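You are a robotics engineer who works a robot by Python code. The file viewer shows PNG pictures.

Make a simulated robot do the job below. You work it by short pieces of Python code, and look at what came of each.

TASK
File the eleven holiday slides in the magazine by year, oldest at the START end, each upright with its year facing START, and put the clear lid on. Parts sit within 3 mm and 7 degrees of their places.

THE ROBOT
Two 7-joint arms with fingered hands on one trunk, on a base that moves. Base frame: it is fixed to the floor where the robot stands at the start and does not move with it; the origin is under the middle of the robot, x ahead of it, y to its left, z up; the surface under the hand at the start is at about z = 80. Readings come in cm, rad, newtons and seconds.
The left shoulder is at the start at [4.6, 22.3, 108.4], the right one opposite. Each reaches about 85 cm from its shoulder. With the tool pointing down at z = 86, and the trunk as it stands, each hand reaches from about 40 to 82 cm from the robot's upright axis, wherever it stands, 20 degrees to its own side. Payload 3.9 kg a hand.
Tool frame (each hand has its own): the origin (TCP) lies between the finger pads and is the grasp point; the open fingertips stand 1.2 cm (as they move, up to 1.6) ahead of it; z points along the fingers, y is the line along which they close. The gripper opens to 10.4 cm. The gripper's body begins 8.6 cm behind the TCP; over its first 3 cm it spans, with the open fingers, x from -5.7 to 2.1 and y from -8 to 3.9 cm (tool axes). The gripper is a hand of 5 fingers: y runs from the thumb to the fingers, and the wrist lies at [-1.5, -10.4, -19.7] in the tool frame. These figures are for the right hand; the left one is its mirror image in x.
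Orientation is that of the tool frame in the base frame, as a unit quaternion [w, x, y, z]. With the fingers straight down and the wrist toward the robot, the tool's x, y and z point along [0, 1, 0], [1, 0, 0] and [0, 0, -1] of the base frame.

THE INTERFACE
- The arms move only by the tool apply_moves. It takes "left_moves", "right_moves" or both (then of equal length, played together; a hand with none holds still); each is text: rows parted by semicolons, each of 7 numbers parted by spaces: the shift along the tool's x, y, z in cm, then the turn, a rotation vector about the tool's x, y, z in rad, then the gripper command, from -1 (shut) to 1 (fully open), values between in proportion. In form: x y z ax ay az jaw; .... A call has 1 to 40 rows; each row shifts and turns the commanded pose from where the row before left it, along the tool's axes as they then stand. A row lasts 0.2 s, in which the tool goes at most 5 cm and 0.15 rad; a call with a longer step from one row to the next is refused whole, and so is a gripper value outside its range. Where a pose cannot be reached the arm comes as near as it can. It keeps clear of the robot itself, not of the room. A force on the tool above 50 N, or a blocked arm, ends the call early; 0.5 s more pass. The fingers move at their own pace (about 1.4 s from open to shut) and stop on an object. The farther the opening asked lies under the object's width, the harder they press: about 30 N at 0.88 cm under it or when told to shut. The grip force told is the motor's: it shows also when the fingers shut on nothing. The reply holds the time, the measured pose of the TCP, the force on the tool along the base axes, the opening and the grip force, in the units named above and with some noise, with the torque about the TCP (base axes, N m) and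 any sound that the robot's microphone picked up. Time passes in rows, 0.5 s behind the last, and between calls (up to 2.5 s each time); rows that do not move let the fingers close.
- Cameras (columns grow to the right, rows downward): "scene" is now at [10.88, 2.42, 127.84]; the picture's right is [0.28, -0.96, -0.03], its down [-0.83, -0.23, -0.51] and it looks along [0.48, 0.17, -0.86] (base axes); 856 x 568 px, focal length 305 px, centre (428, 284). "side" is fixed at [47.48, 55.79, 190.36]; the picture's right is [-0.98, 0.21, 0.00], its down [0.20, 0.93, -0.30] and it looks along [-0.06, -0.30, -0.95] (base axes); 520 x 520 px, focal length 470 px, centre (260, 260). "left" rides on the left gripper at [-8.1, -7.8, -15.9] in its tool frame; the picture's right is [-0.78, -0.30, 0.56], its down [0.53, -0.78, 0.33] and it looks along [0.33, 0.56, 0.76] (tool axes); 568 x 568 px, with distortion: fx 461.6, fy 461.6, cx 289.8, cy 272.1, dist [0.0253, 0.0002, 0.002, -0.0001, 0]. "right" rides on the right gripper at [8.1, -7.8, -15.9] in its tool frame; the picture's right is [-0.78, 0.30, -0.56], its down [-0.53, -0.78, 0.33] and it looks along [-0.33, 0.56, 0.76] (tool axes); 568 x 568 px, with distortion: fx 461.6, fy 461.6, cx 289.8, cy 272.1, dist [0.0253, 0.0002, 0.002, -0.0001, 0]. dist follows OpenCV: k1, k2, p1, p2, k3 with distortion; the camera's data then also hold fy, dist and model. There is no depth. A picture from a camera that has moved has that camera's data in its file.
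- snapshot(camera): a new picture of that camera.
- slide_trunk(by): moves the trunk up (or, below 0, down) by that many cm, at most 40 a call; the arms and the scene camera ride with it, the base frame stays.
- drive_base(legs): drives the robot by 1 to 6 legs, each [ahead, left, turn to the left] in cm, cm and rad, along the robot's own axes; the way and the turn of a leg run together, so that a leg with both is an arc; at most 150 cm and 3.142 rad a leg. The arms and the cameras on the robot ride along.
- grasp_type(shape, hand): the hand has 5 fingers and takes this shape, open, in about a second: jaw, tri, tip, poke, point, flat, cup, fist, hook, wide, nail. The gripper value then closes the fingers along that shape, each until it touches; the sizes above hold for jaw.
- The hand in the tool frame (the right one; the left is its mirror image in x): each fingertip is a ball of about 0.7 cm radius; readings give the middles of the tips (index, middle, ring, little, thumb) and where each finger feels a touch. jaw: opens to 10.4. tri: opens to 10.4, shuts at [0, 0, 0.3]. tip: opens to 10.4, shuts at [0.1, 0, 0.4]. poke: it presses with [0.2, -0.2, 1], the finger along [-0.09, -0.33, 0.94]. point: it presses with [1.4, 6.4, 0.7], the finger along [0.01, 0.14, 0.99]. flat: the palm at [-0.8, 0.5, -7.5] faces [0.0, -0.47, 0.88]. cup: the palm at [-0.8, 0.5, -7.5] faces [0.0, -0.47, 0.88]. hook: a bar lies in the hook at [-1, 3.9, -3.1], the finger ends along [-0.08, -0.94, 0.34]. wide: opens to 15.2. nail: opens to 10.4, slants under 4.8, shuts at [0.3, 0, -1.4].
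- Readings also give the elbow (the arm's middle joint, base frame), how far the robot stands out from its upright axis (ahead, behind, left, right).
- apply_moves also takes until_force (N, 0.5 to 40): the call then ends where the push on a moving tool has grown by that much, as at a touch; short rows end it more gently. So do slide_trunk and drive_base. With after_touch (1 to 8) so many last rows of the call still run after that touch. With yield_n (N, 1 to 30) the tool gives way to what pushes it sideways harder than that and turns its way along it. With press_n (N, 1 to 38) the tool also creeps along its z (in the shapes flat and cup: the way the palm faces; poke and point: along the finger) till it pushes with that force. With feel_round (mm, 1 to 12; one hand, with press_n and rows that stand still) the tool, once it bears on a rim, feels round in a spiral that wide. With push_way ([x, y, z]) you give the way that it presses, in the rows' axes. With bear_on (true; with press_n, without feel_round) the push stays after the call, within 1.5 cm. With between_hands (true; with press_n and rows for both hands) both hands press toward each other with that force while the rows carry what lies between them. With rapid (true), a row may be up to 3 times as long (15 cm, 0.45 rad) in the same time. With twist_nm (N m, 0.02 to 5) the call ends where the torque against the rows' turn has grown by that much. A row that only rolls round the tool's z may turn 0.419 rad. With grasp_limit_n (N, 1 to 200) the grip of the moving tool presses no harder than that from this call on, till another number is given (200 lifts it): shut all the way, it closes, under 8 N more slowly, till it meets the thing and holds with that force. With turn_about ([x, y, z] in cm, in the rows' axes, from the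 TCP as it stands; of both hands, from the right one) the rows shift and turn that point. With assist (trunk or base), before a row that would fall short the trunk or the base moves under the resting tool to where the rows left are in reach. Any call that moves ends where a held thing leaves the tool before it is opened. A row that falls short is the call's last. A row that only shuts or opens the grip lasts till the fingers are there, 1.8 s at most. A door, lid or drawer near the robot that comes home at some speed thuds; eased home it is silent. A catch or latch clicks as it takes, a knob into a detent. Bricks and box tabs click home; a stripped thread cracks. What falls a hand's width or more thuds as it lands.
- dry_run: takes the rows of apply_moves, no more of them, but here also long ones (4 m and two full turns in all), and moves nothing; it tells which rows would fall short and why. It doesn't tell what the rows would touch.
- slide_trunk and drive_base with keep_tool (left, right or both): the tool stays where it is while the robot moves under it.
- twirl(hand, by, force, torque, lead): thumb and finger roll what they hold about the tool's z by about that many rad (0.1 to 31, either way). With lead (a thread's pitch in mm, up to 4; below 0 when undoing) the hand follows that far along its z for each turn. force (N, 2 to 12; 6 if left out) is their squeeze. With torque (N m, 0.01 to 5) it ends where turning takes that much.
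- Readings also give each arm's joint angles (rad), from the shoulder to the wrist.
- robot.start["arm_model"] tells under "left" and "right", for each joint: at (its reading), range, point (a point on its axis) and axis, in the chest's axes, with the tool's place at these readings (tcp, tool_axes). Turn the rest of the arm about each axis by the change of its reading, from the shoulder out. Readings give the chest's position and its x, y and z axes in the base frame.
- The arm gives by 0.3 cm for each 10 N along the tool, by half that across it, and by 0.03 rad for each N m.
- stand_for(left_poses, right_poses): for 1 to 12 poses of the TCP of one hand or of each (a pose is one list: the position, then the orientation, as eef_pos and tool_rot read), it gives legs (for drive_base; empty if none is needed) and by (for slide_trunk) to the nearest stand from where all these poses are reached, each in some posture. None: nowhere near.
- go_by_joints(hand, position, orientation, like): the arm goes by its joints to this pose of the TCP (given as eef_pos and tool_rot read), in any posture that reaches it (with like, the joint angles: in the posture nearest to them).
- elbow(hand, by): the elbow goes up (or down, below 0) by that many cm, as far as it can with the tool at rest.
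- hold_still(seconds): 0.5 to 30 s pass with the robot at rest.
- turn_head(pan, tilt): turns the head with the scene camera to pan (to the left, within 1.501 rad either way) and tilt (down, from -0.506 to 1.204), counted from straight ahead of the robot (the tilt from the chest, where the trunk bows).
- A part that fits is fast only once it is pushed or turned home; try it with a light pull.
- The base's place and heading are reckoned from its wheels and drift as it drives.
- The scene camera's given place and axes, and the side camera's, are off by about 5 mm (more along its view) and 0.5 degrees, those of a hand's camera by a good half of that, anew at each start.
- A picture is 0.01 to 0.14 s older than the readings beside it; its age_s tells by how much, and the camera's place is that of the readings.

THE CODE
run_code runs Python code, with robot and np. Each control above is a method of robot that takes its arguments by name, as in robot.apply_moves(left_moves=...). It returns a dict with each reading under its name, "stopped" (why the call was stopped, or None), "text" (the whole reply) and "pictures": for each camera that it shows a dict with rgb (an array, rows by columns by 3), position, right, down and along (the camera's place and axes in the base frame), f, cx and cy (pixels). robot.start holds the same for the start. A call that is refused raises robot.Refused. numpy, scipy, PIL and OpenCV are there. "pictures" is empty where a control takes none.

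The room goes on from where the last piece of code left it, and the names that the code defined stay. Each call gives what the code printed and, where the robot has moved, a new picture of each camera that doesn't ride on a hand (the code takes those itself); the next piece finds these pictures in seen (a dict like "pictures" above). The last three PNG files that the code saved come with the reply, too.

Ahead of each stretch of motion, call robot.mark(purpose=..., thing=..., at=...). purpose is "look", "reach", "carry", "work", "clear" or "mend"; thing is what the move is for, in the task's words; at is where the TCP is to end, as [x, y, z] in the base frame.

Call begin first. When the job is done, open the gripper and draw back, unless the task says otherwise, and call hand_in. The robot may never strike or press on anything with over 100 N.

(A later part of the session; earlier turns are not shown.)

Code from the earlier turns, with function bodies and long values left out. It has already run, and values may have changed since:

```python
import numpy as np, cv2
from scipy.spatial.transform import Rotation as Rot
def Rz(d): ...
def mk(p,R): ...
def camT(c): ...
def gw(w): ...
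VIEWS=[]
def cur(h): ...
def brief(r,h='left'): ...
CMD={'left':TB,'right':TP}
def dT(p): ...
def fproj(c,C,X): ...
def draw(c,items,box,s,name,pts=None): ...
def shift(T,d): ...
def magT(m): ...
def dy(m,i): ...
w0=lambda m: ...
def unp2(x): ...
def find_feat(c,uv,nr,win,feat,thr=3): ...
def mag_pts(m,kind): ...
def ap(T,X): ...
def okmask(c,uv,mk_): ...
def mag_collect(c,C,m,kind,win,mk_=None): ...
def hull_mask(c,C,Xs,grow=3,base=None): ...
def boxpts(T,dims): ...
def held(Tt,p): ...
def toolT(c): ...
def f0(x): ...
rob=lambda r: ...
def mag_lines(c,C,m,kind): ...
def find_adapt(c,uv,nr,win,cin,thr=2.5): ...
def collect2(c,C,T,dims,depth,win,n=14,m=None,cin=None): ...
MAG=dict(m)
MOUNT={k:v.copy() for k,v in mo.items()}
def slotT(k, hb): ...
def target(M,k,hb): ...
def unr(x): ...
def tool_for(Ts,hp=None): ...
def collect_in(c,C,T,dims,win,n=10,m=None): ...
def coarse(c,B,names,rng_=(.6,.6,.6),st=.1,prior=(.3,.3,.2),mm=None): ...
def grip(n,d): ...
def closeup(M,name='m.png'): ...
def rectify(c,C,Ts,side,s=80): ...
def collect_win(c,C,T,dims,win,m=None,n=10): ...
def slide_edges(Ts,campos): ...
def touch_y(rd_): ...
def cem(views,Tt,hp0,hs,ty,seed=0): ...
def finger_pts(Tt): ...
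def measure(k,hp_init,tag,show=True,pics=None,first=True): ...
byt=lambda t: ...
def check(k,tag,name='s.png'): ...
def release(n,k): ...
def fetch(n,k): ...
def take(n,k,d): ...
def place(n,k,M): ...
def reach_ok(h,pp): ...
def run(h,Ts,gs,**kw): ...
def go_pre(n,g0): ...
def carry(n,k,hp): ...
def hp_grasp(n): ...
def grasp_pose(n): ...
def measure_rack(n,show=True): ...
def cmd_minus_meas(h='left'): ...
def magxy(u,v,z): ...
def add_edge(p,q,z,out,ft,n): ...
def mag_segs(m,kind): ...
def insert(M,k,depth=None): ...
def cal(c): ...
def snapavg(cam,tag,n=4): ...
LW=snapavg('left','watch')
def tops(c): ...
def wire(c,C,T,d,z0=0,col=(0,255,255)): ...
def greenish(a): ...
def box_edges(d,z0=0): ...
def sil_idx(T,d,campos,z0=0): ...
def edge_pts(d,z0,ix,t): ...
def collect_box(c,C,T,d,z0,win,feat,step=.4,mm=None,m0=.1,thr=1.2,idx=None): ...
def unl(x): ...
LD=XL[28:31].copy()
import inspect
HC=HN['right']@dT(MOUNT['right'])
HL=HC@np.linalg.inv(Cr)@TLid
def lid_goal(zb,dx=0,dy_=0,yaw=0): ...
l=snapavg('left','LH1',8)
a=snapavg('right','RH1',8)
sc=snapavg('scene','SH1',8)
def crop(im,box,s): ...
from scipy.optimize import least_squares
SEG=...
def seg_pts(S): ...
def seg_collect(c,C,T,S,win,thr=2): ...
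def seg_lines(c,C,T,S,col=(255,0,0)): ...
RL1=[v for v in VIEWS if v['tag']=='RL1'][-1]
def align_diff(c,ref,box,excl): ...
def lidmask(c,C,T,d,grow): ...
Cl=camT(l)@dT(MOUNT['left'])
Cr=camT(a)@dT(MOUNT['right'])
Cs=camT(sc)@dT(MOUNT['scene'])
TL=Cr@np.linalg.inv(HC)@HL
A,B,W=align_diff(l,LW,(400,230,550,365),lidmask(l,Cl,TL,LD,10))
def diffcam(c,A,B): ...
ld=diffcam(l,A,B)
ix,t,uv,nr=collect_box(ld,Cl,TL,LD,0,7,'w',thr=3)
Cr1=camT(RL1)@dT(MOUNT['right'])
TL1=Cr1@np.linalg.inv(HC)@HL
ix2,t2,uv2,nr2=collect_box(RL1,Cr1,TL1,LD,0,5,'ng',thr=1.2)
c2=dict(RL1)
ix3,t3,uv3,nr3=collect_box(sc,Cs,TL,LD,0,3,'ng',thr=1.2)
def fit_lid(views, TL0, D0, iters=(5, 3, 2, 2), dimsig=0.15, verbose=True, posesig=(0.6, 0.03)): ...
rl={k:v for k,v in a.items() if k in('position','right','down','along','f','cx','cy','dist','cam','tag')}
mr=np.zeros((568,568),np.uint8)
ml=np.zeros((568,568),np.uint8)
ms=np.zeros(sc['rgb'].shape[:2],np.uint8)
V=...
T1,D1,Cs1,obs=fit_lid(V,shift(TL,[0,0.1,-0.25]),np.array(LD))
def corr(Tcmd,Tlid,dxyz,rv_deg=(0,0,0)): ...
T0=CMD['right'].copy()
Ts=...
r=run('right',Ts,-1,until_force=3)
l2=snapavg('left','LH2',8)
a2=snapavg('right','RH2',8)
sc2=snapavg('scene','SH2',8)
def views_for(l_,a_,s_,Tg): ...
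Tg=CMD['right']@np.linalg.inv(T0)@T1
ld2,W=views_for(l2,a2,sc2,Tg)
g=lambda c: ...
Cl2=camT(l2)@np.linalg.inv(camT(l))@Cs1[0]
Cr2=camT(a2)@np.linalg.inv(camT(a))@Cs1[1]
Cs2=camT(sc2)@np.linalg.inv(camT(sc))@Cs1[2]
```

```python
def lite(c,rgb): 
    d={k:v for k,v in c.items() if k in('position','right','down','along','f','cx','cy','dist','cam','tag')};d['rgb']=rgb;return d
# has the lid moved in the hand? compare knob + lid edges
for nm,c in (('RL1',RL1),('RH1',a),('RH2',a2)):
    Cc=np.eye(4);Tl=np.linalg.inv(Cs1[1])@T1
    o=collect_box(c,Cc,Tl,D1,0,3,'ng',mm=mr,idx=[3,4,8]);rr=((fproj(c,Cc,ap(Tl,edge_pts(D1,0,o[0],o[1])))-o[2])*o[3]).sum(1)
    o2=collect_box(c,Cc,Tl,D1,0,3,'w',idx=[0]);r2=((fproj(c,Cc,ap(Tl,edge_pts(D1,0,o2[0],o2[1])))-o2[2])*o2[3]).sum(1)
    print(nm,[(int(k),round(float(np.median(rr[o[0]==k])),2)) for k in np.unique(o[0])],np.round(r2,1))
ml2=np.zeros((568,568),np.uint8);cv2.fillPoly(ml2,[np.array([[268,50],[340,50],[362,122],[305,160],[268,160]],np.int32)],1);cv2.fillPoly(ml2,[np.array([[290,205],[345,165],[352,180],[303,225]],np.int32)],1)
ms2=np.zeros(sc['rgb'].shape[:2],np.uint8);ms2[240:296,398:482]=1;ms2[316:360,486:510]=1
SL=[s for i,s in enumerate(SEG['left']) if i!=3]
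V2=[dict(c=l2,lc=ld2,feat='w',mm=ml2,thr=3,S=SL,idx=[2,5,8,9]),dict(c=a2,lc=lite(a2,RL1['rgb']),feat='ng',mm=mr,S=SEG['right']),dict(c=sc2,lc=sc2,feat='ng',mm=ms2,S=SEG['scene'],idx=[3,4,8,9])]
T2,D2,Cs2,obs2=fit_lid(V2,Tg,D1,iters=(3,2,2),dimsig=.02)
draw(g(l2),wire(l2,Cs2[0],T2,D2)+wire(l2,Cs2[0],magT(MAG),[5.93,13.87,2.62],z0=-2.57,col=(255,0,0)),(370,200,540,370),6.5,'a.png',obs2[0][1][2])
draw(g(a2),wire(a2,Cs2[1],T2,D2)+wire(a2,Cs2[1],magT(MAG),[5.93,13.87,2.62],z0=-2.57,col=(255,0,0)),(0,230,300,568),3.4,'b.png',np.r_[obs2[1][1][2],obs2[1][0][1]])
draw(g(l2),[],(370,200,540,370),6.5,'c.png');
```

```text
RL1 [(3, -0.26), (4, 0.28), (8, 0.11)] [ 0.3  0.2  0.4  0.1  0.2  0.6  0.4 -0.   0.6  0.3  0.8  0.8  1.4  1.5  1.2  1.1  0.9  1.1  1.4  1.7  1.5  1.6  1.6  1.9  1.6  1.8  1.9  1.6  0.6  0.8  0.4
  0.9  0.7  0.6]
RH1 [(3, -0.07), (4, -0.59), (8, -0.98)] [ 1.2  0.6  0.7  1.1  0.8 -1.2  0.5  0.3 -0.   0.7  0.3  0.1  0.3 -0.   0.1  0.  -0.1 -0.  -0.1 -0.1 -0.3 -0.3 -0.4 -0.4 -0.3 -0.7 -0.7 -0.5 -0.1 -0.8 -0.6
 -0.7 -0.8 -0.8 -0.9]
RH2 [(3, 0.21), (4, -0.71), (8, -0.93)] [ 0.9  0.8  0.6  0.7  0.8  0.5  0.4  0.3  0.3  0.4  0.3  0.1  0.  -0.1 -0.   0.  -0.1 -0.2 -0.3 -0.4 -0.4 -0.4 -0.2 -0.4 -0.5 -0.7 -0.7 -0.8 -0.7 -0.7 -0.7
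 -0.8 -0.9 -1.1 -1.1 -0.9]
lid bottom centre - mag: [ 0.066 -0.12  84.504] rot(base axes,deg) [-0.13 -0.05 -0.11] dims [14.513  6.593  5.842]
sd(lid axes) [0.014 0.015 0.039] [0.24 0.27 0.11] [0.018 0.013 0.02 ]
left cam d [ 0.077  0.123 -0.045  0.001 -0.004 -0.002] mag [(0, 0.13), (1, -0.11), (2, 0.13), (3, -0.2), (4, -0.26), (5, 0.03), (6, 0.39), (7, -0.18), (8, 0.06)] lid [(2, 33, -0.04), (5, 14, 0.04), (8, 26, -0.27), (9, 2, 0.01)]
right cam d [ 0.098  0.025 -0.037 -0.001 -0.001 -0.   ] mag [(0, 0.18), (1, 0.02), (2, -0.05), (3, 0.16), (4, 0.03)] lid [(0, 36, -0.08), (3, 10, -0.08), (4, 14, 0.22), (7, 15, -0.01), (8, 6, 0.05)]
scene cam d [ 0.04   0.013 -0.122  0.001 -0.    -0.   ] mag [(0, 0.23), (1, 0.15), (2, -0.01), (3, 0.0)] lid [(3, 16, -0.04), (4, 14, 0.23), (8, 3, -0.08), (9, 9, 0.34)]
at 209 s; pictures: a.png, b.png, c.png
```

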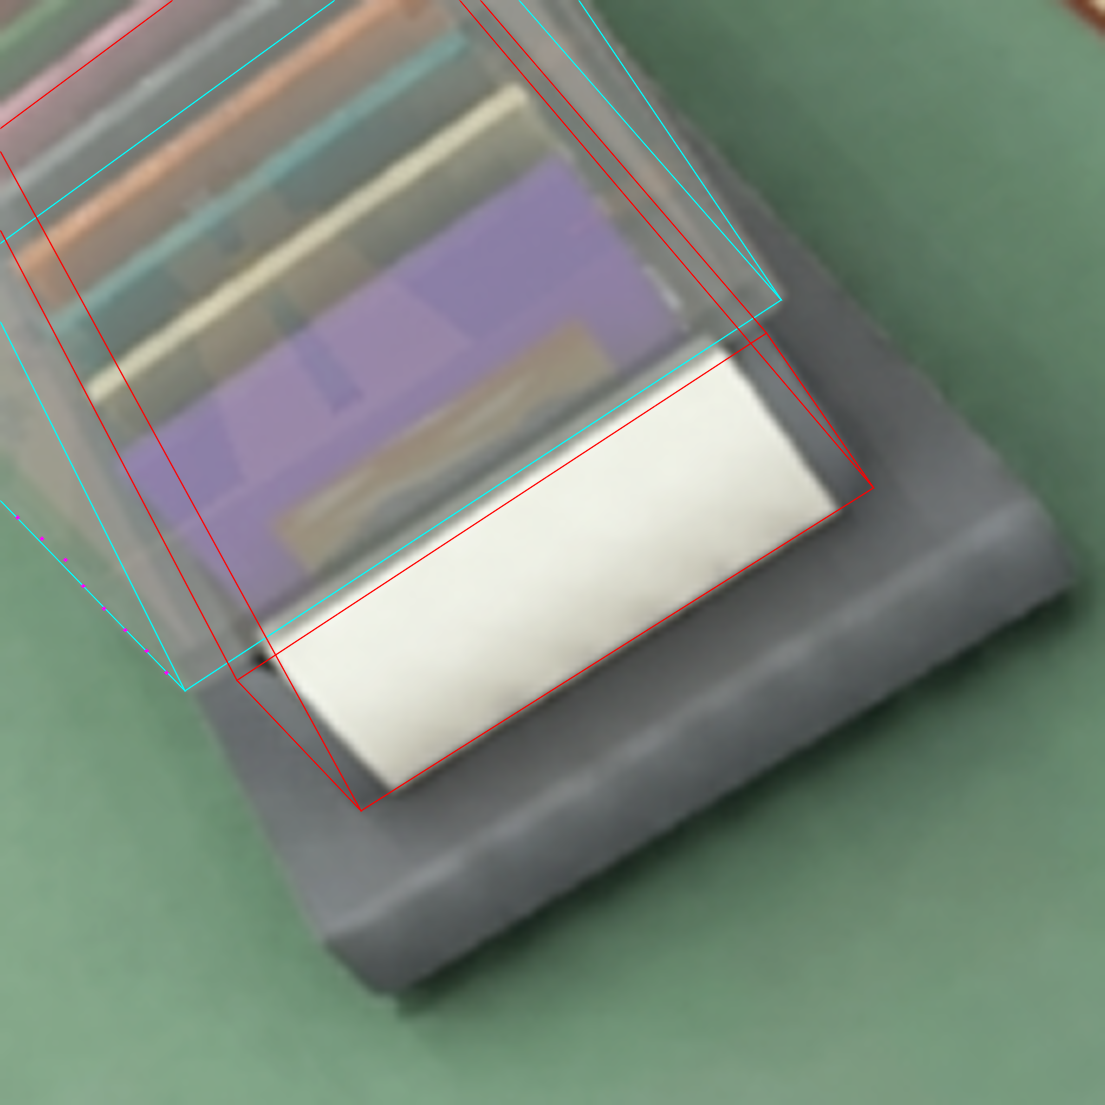

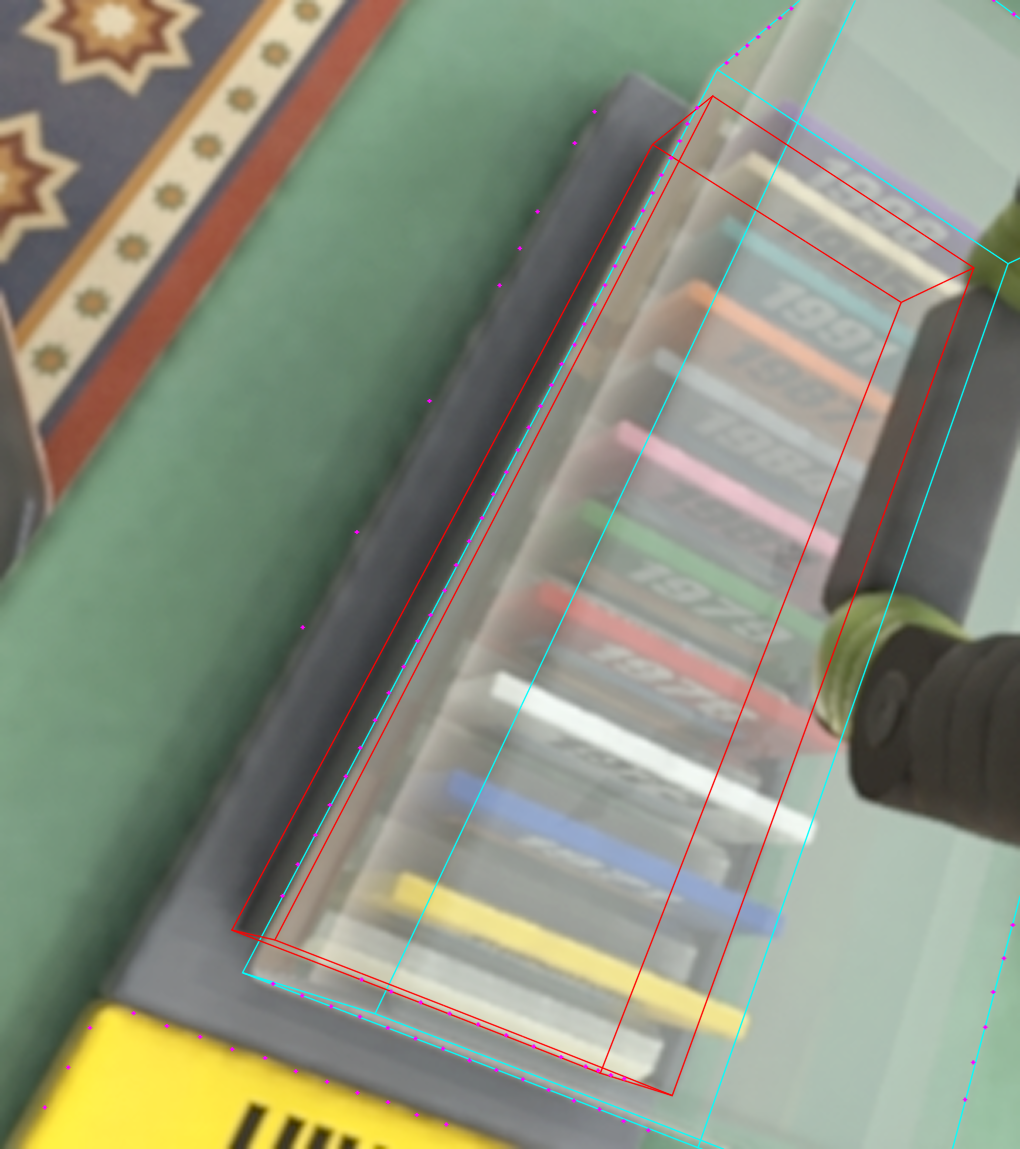

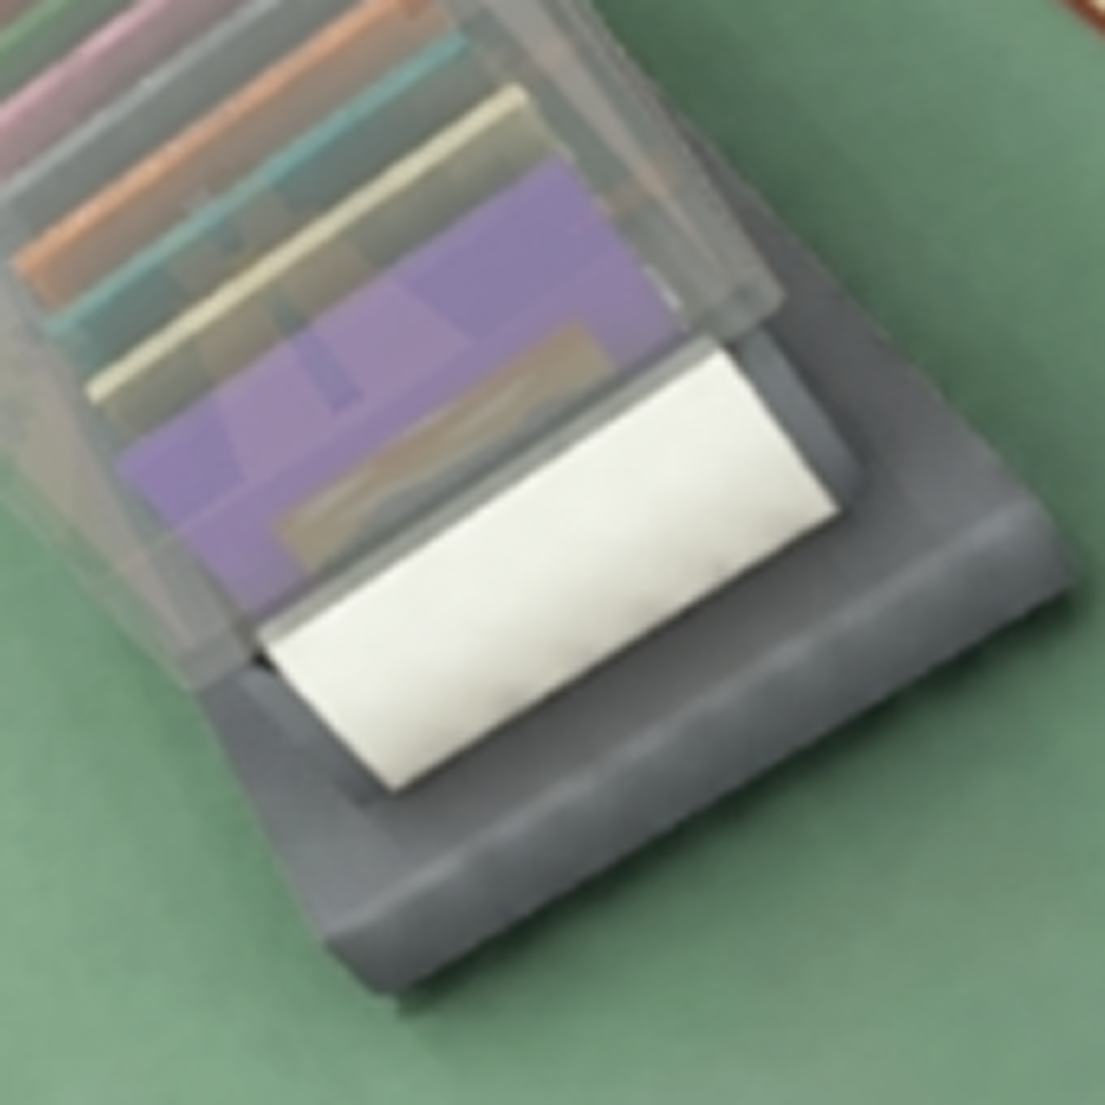

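```python
_cb=collect_box
def collect_multi(c,C,T,d,z0,w,feat,mm=None,thr=1.2,idx=None,m0=.06):
    if isinstance(feat,str): return _cb(c,C,T,d,z0,w,feat,mm=mm,thr=thr,idx=idx,m0=m0)
    o=[_cb(cc if cc is not None else c,C,T,d,z0,w,f,mm=mm,thr=th,idx=ii,m0=m0) for cc,f,th,ii in feat]
    return tuple(np.concatenate([q[k] for q in o]) for k in range(4))
src=inspect.getsource(fit_lid).replace('o2=collect_box(','o2=collect_multi(');exec(src)
mr2=mr.copy();mr2[500:568,300:400]=1
def Vfor(l_,ld_,a_,s_,ml_,ms_):
    return [dict(c=l_,lc=ld_,feat=[(None,'w',3,[2,5,8]),(l_,'w',1.5,[9,1])],mm=ml_,S=SL),dict(c=a_,lc=a_,feat=[(None,'ng',1.2,[3,4,8]),(None,'w',2,[0,7])],mm=mr2,S=SEG['right']),dict(c=s_,lc=s_,feat=[(None,'ng',1.2,[3,4,8,9]),(None,'w',4,[0])],mm=ms_,S=SEG['scene'])]
ml2b=ml2.copy();cv2.fillPoly(ml2b,[np.array([[407,296],[480,248],[486,256],[413,304]],np.int32)],1)
V2=Vfor(l2,ld2,a2,sc2,ml2b,ms2)
T2,D2,Cs2,obs2=fit_lid(V2,T2,D1,iters=(2,2,2),dimsig=.03)
mlb=ml.copy();ms1=ms.copy();ms1[318:350,388:490]=0
V1=[dict(c=l,lc=ld,feat='w',mm=ml,thr=3,S=SEG['left']),dict(c=a,lc=a,feat=[(None,'ng',1.2,[3,4,8]),(None,'w',2,[0,7])],mm=mr2,S=SEG['right']),dict(c=sc,lc=sc,feat='ng',mm=ms,S=SEG['scene'])]
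T1b,D1b,Cs1b,obs1=fit_lid(V1,T1,D1,iters=(2,2,2),dimsig=.1)
draw(g(l2),wire(l2,Cs2[0],T2,D2),(290,90,550,370),4,'a.png',np.r_[obs2[0][1][2],obs2[0][0][1]])
draw(g(a2),wire(a2,Cs2[1],T2,D2),(0,190,380,568),3,'b.png',np.r_[obs2[1][1][2],obs2[1][0][1]])
draw(g(sc2),wire(sc2,Cs2[2],T2,D2)+wire(sc2,Cs2[2],magT(MAG),[5.93,13.87,2.62],z0=-2.57,col=(255,0,0)),(360,250,530,380),7,'c.png',np.r_[obs2[2][1][2],obs2[2][0][1]]);
```

```text
lid bottom centre - mag: [ 0.071 -0.111 84.476] rot(base axes,deg) [-0.47  0.03  0.18] dims [14.518  6.601  5.845]
sd(lid axes) [0.014 0.015 0.031] [0.23 0.2  0.1 ] [0.021 0.014 0.027]
left cam d [ 0.095  0.124 -0.025  0.001 -0.004 -0.002] mag [(0, 0.15), (1, -0.05), (2, 0.12), (3, -0.12), (4, -0.25), (5, 0.09), (6, 0.36), (7, -0.04), (8, 0.17)] lid [(1, 2, -0.02), (2, 33, -0.16), (5, 14, -0.11), (8, 26, -0.2), (9, 2, -0.02)]
right cam d [ 0.084  0.03  -0.036 -0.001 -0.     0.   ] mag [(0, 0.13), (1, -0.0), (2, 0.11), (3, 0.17), (4, -0.02)] lid [(0, 36, -0.09), (3, 9, -0.02), (4, 14, 0.05), (7, 15, -0.05), (8, 8, 0.11)]
scene cam d [ 0.008 -0.033 -0.162  0.    -0.    -0.001] mag [(0, 0.16), (1, 0.03), (2, 0.04), (3, 0.02)] lid [(0, 36, 0.06), (3, 16, -0.1), (4, 14, 0.26), (8, 3, 0.19), (9, 9, 0.12)]
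lid bottom centre - mag: [ 0.25   0.231 87.297] rot(base axes,deg) [0.28 0.2  0.25] dims [14.497  6.605  5.839]
sd(lid axes) [0.017 0.018 0.04 ] [0.24 0.23 0.09] [0.03  0.015 0.051]
left cam d [ 0.02   0.092  0.008  0.001 -0.002 -0.001] mag [(0, 0.39), (1, 0.03), (2, 0.19), (3, 0.23), (4, -0.15), (5, -0.42), (6, -0.35), (7, -0.25), (8, 0.02), (9, 0.22)] lid [(1, 16, 0.02), (2, 36, -0.07), (4, 13, 0.02), (5, 14, 0.01), (8, 28, -0.01), (9, 5, 0.08)]
right cam d [ 0.042  0.054  0.158 -0.001 -0.001  0.   ] mag [(0, -0.04), (1, -0.11), (2, 0.07), (3, 0.05), (4, 0.03)] lid [(0, 35, -0.14), (3, 3, -0.08), (4, 12, 0.15), (7, 15, -0.21), (8, 4, 0.06)]
scene cam d [ 0.049  0.022 -0.14   0.001 -0.001 -0.   ] mag [(0, 0.2), (1, 0.09), (2, 0.02), (3, 0.01)] lid [(0, 1, 0.12), (3, 16, -0.0), (4, 14, 0.1), (8, 4, -0.04), (9, 13, 0.29)]
at 209 s; pictures: a.png, b.png, c.png
```

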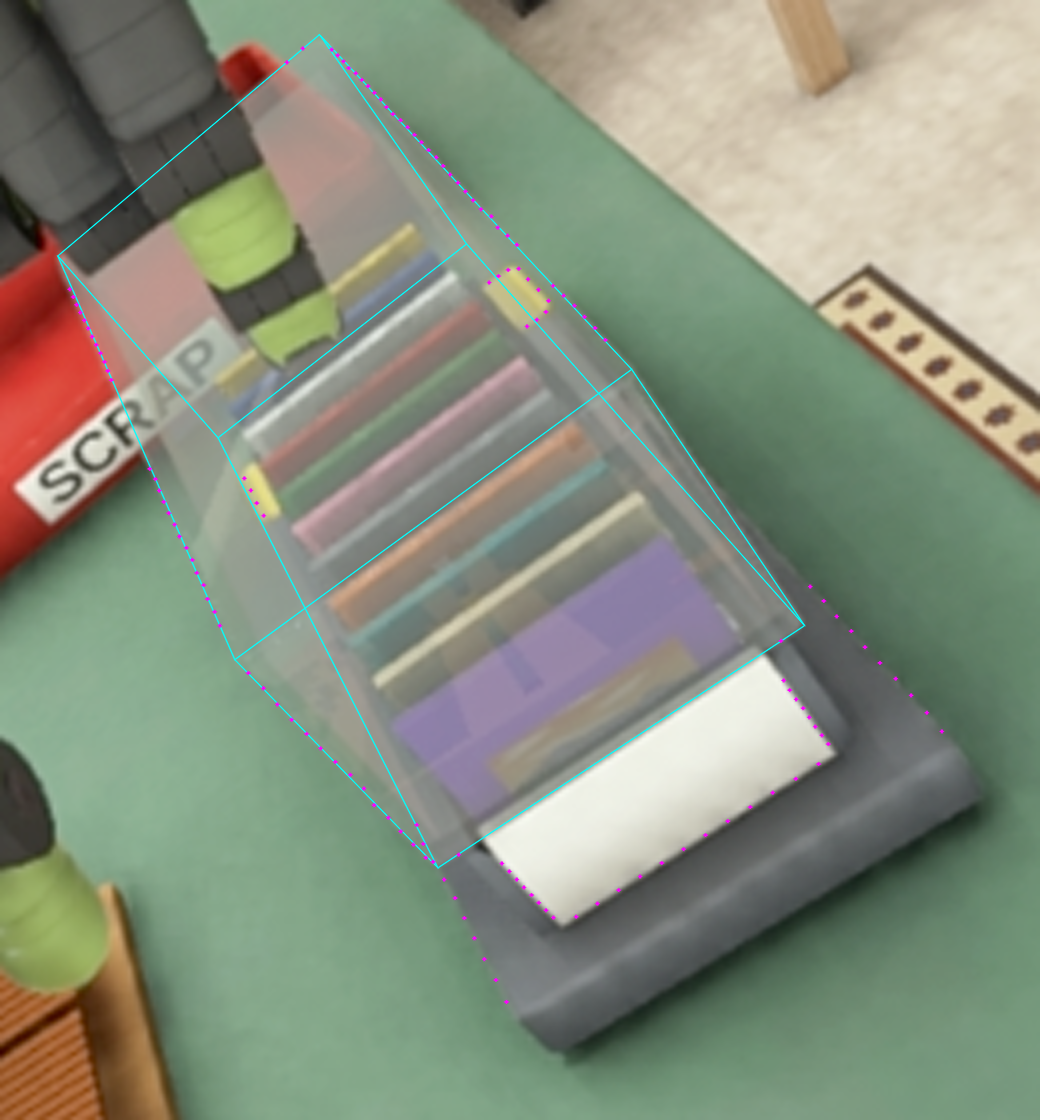

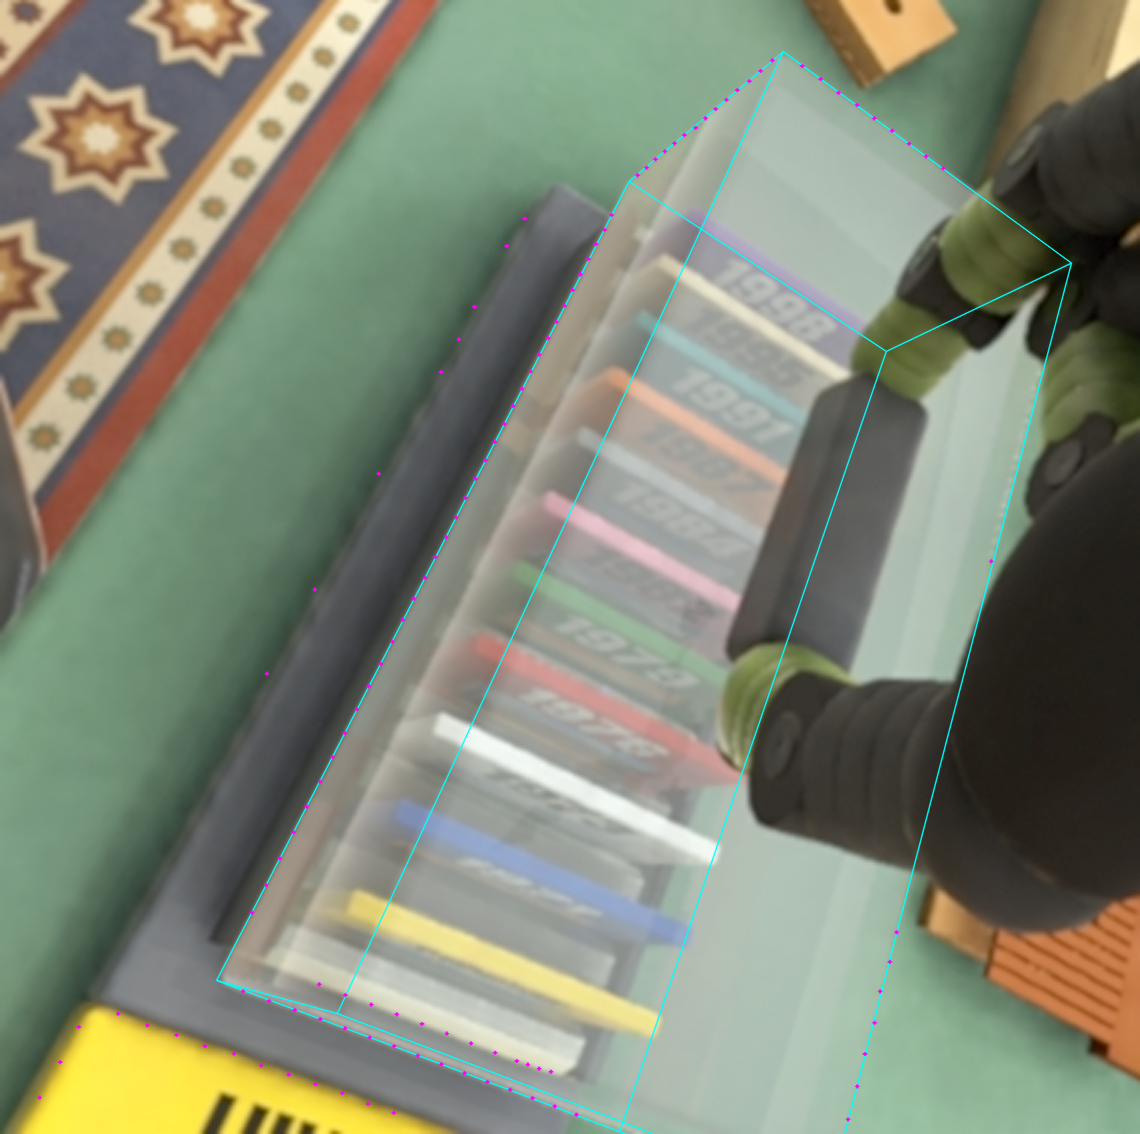

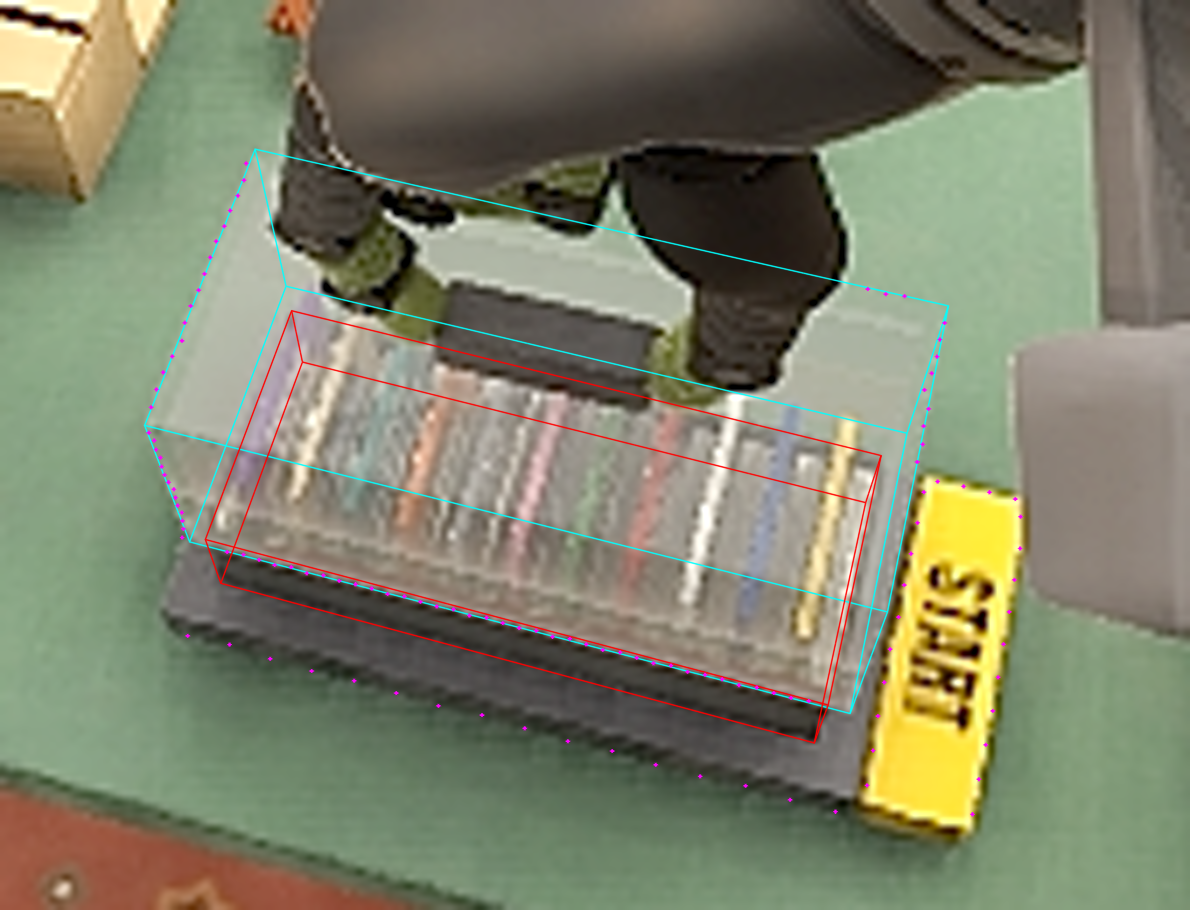

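```python
T0=CMD['right'].copy();Z0=cur('right')[2,3]
dzs=[-.08,-.18,-.3,-.42,-.55,-.7,-.9,-1.15,-1.45,-1.75,-2.05,-2.35,-2.6,-2.8,-2.92,-3.02,-3.12,-3.22,-3.32,-3.42]
Ts=[corr(T0,T2,[-.07*f,.10*f,dz],np.array([.2,0,-.15])*f) for dz,f in zip(dzs,[.7]+[1]*30)]
print(reach_ok('right',Ts))
r=run('right',Ts,-1,until_force=3); brief(r,'right'); print('went down',Z0-cur('right')[2,3]); print([x for x in r['text'].split('\n') if 'sound' in x.lower() or 'torque' in x or 'right_touch' in x])
l3=snapavg('left','LH3',8); a3=snapavg('right','RH3',8); sc3=snapavg('scene','SH3',8)
draw(g(l3),[],(310,110,560,370),4,'a.png'); draw(g(a3),[],(0,190,380,568),3,'b.png'); draw(g(sc3),[],(360,260,530,380),7,'c.png');
```

```text
True
STOPPED clock: 213.1
left_eef_pos: [35.87, 22.7, 93.5]
left_tool_rot: [0.159, 0.987, -0.027, 0.003]
left_wrist_force: [-0.7, 0.2, -0.5]
left_torque: [0.0, 0.04, 0.0]
left_gripper_width: 2.11
left_grasp_force: 0.1
left_shape: tri
left_fingertips: [[-0.95, 1.86, 0.49], [0.87, 1.85, 0.46], [2.45, -0.7, -5.47], [3.65, -0.86, -6.16], [0.04, -2.02, 0.24]]
left_joint angles: [0.653, 1.059, -0.248, 1.97, 2.086, -1.485, -0.927]
left_elbow: [14.51, 50.54, 95.62]
right_eef_pos: [29.3, 7.32, 88.97]
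right_tool_rot: [0.005, 0.001, 1.0, -0.002]
right_wrist_force: [0.8, 0.3, -1.0]
right_torque: [0.06, -0.01, -0.03]
right_gripper_width: 3.7
right_grasp_force: 15.3
right_shape: tip
right_fingertips: [[-0.08, 2.47, 0.37], [-0.91, -0.19, -5.78], [-2.56, -0.36, -6.52], [-3.74, -0.45, -6.94], [-0.02, -2.74, 0.33]]
right_touch: [[0.03, 2.04, 0.39], -, -, -, [0.05, -2.26, 0.35]]
right_joint angles: [1.834, 0.386, -1.721, 2.161, -1.676, 0.789, -2.875]
right_elbow: [34.97, -32.7, 112.66]
right joints allow a turn about the tool's z of: [6.283, 0.0]
trunk travel left (down, up): [-20.8, 18.3]
robot x, y, heading: [0.2, 0.04, -0.006]
stands out: [43.2, 41.8, 58.6, 38.8]
chest position: [-0.6, 0.28, 109.28]
chest axes: [[0.9938, -0.0001, -0.1108], [0.0, 1.0, -0.0013], [0.1108, 0.0013, 0.9938]]
head pan, tilt: [0.29, 0.923]
stopped in row 20 (right hand): the force on the tool changed by as much as was asked; the commanded pose now lies on the row's line, as far along as the tool got
t 213.1 stopped: stopped in row 20 (right hand): the force on the tool changed by as much as was asked; the commanded pose now lies on the row's line, as far along as the tool got | right [29.3   7.32 88.97] [ 0.005  0.001  1.    -0.002] F [0.8, 0.3, -1.0] w 3.7 g 15.3 q [ 1.834  0.386 -1.721  2.161 -1.676  0.789 -2.875]
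went down 3.0400000000000063
['left_torque: [0.0, 0.04, 0.0]', 'right_torque: [0.06, -0.01, -0.03]', 'right_touch: [[0.03, 2.04, 0.39], -, -, -, [0.05, -2.26, 0.35]]']
at 213 s; pictures: scene, side, a.png, b.png, c.png
```

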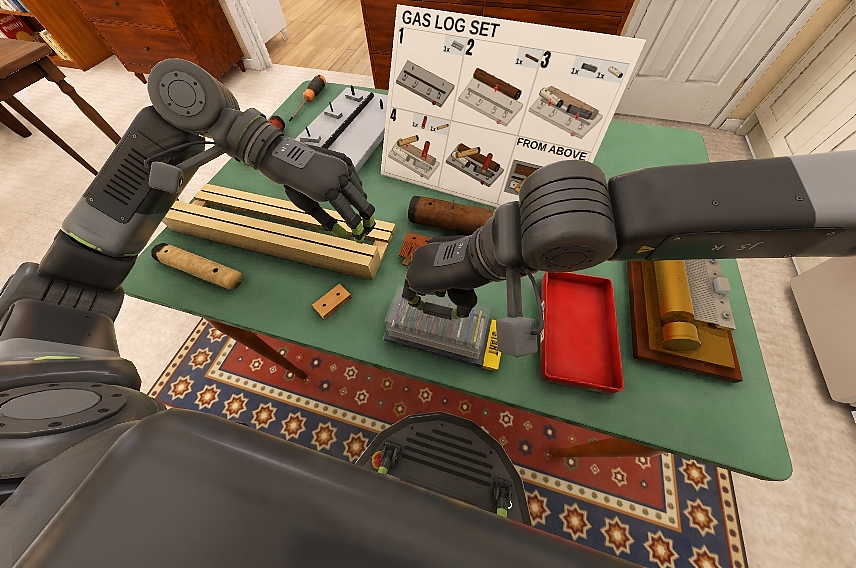

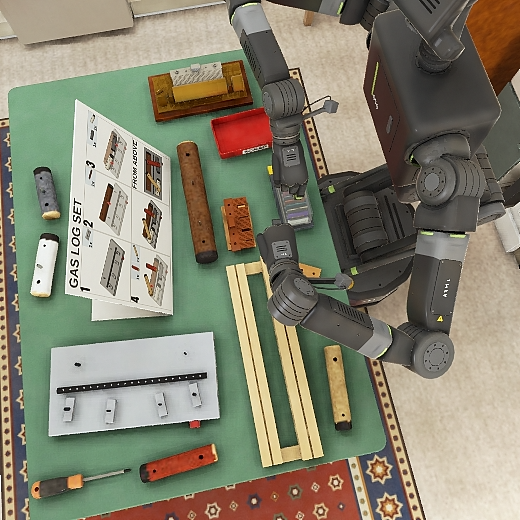

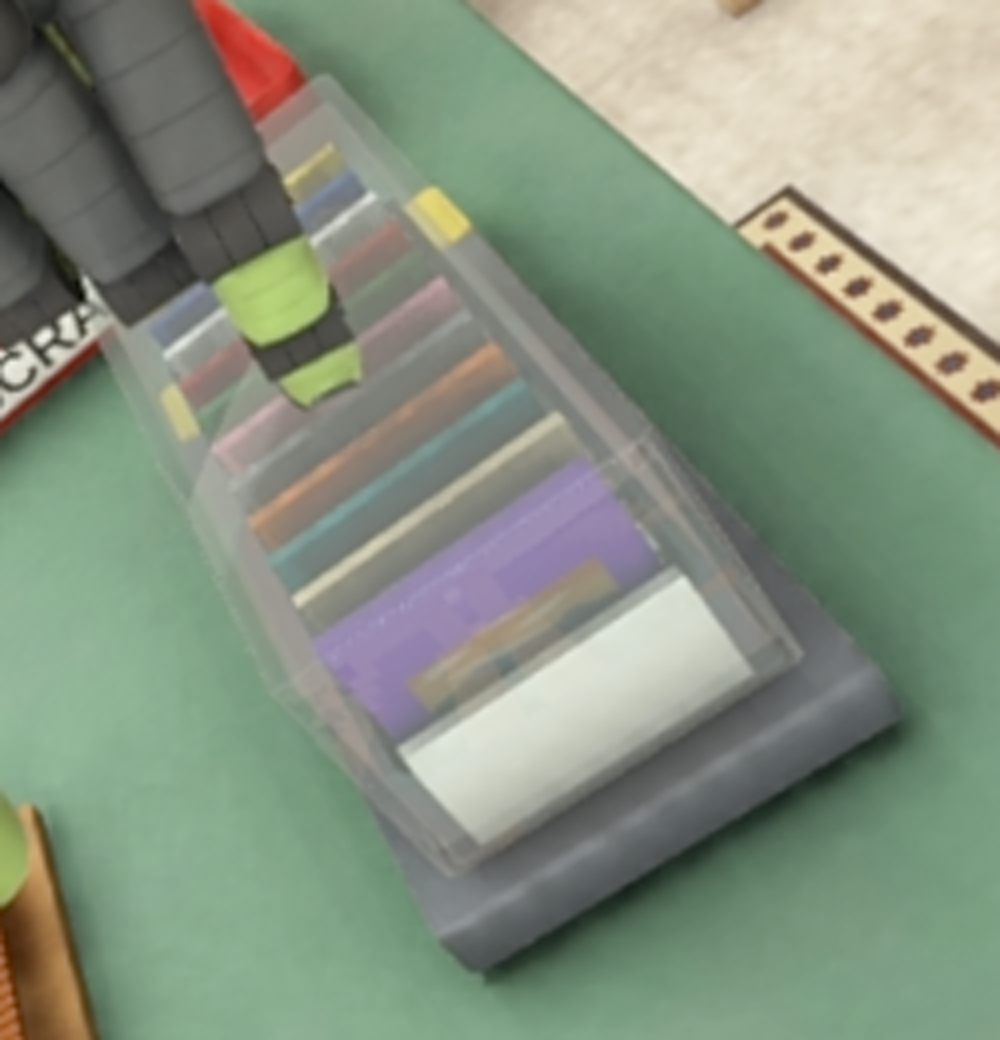

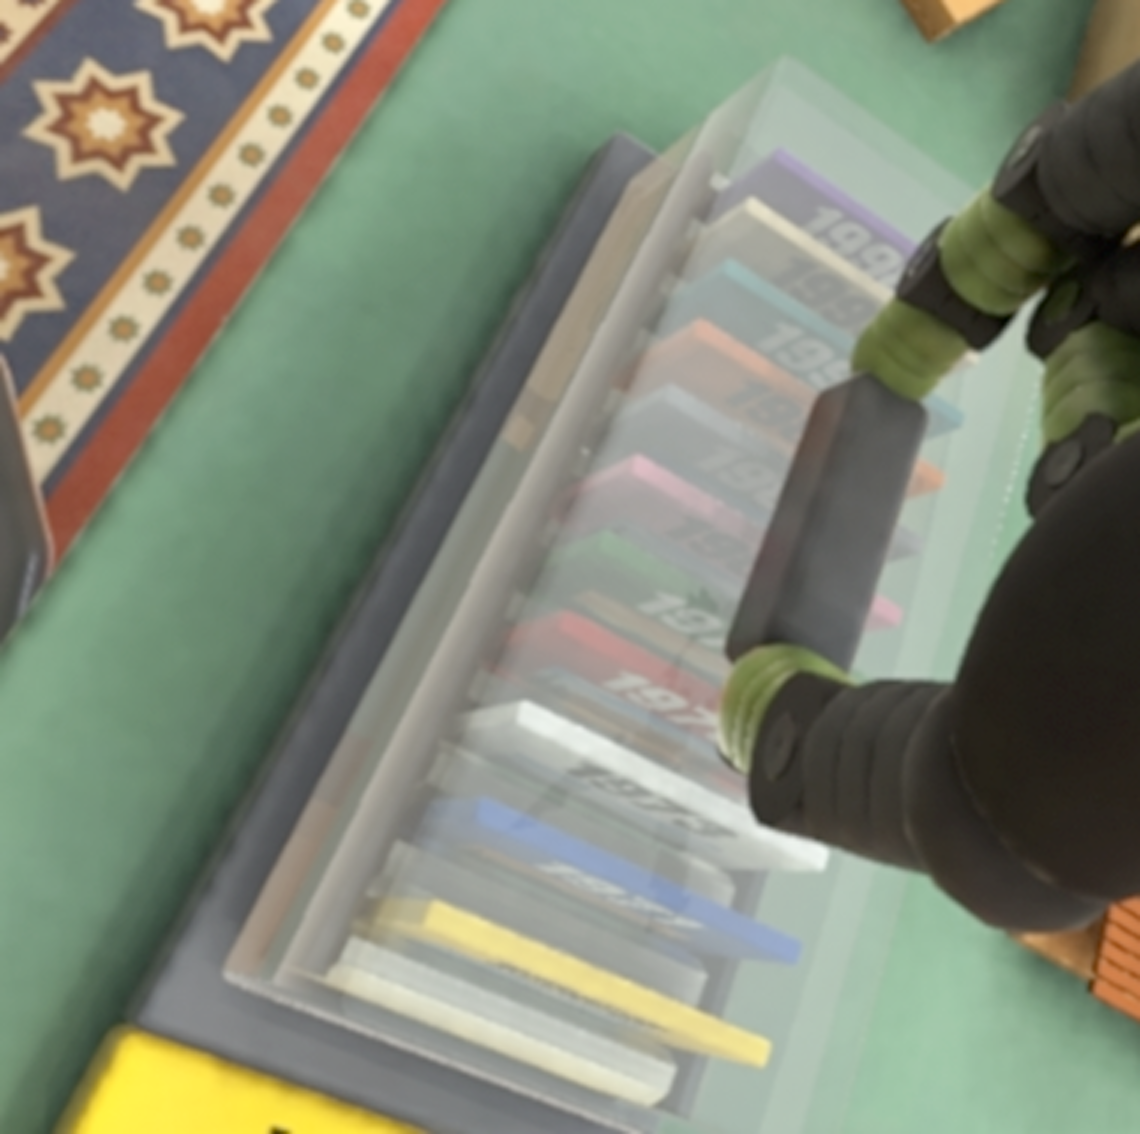

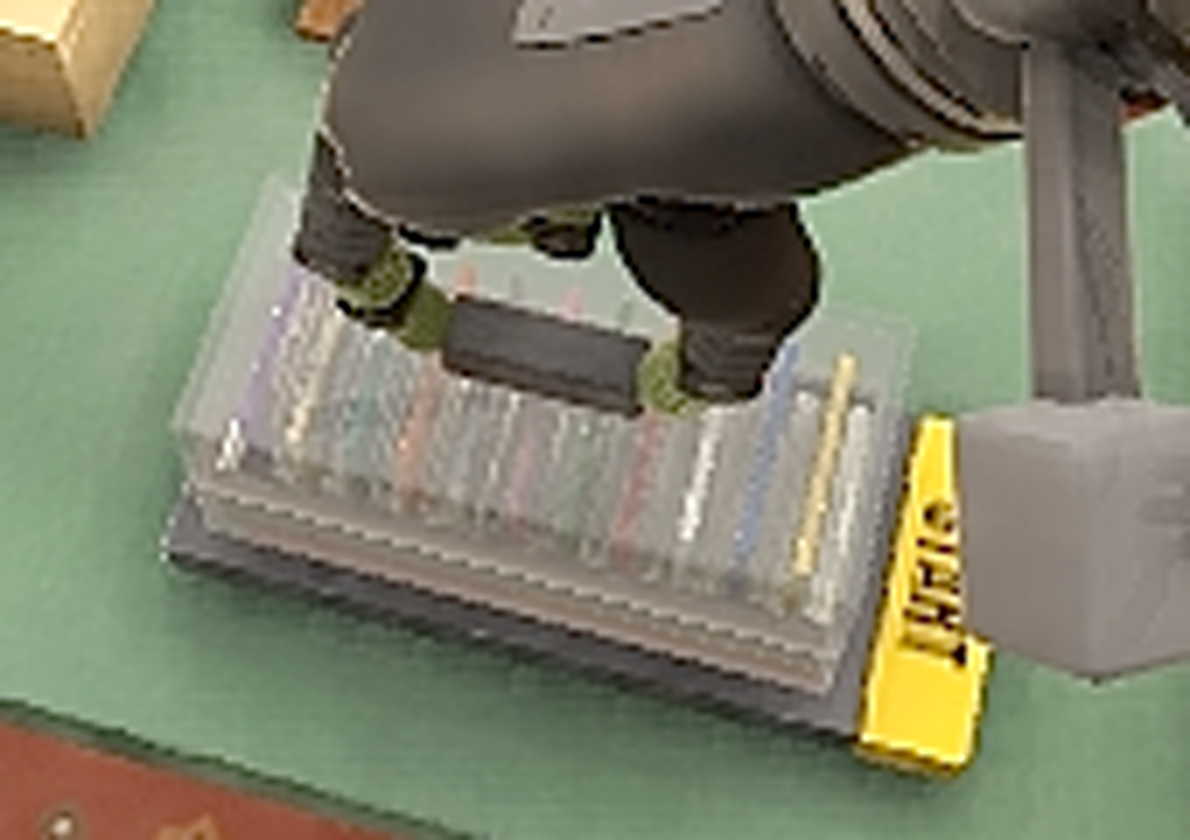

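```python
Tg=shift(T2,[-.07,.1,-3.05])
S3l=[s for s in SL]; S3s=[SEG['scene'][0],SEG['scene'][3]]
ml3=np.zeros((568,568),np.uint8);cv2.fillPoly(ml3,[np.array([[268,50],[385,50],[388,132],[340,200],[268,230]],np.int32)],1);ml3[152:175,408:432]=1
ms3=np.zeros(sc['rgb'].shape[:2],np.uint8);ms3[240:306,400:480]=1;ms3[316:380,486:530]=1
V3=[dict(c=l3,lc=l3,feat=[(None,'ng',1.,[2,4,5]),(None,'w',1.,[9,1])],mm=ml3,S=S3l),dict(c=a3,lc=a3,feat=[(None,'ng',1.2,[3,4,8]),(None,'w',2,[0,7])],mm=mr2,S=SEG['right']),dict(c=sc3,lc=sc3,feat=[(None,'ng',1.2,[3,4,8,9]),(None,'w',4,[0])],mm=ms3,S=S3s)]
T3,D3,Cs3,obs3=fit_lid(V3,Tg,D2,iters=(3,2,2),dimsig=.02)
print('plate top',MAG['z']-MAG['dep'])
Tseat=mk([MAG['x'],MAG['y'],MAG['z']-MAG['dep']],Rz(90))
draw(g(l3),wire(l3,Cs3[0],T3,D3)+wire(l3,Cs3[0],Tseat,D3,col=(255,0,0)),(310,110,560,370),4,'a.png',np.r_[obs3[0][1][2],obs3[0][0][1]])
draw(g(a3),wire(a3,Cs3[1],T3,D3)+wire(a3,Cs3[1],Tseat,D3,col=(255,0,0)),(0,190,380,568),3,'b.png',np.r_[obs3[1][1][2],obs3[1][0][1]]);
```

```text
lid bottom centre - mag: [ 0.007  0.094 81.533] rot(base axes,deg) [ 0.6  -0.11  0.39] dims [14.495  6.631  5.843]
sd(lid axes) [0.019 0.02  0.046] [0.26 0.31 0.12] [0.017 0.015 0.019]
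left cam d [ 0.021  0.175  0.05   0.002 -0.001 -0.003] mag [(0, 0.16), (1, 0.04), (2, 0.4), (3, -0.05), (4, -0.11), (5, -0.14), (6, -0.11), (7, -0.07), (8, 0.2)] lid [(1, 15, 0.12), (2, 27, 0.09), (4, 3, -1.03), (5, 8, -0.36)]
right cam d [ 0.138 -0.008  0.047  0.     0.004 -0.002] mag [(0, 0.29), (1, -0.11), (2, -0.18), (3, 0.3), (4, 0.06)] lid [(0, 36, -0.1), (3, 10, 0.1), (4, 12, 0.18), (7, 1, 0.53), (8, 8, -0.28)]
scene cam d [-0.058 -0.083 -0.249  0.    -0.    -0.002] mag [(0, -0.27), (1, 0.09)] lid [(0, 36, 0.04), (3, 16, 0.12), (4, 9, 0.64), (8, 2, 0.42), (9, 4, -0.01)]
plate top 81.3918525996672
at 213 s; pictures: a.png, b.png
```

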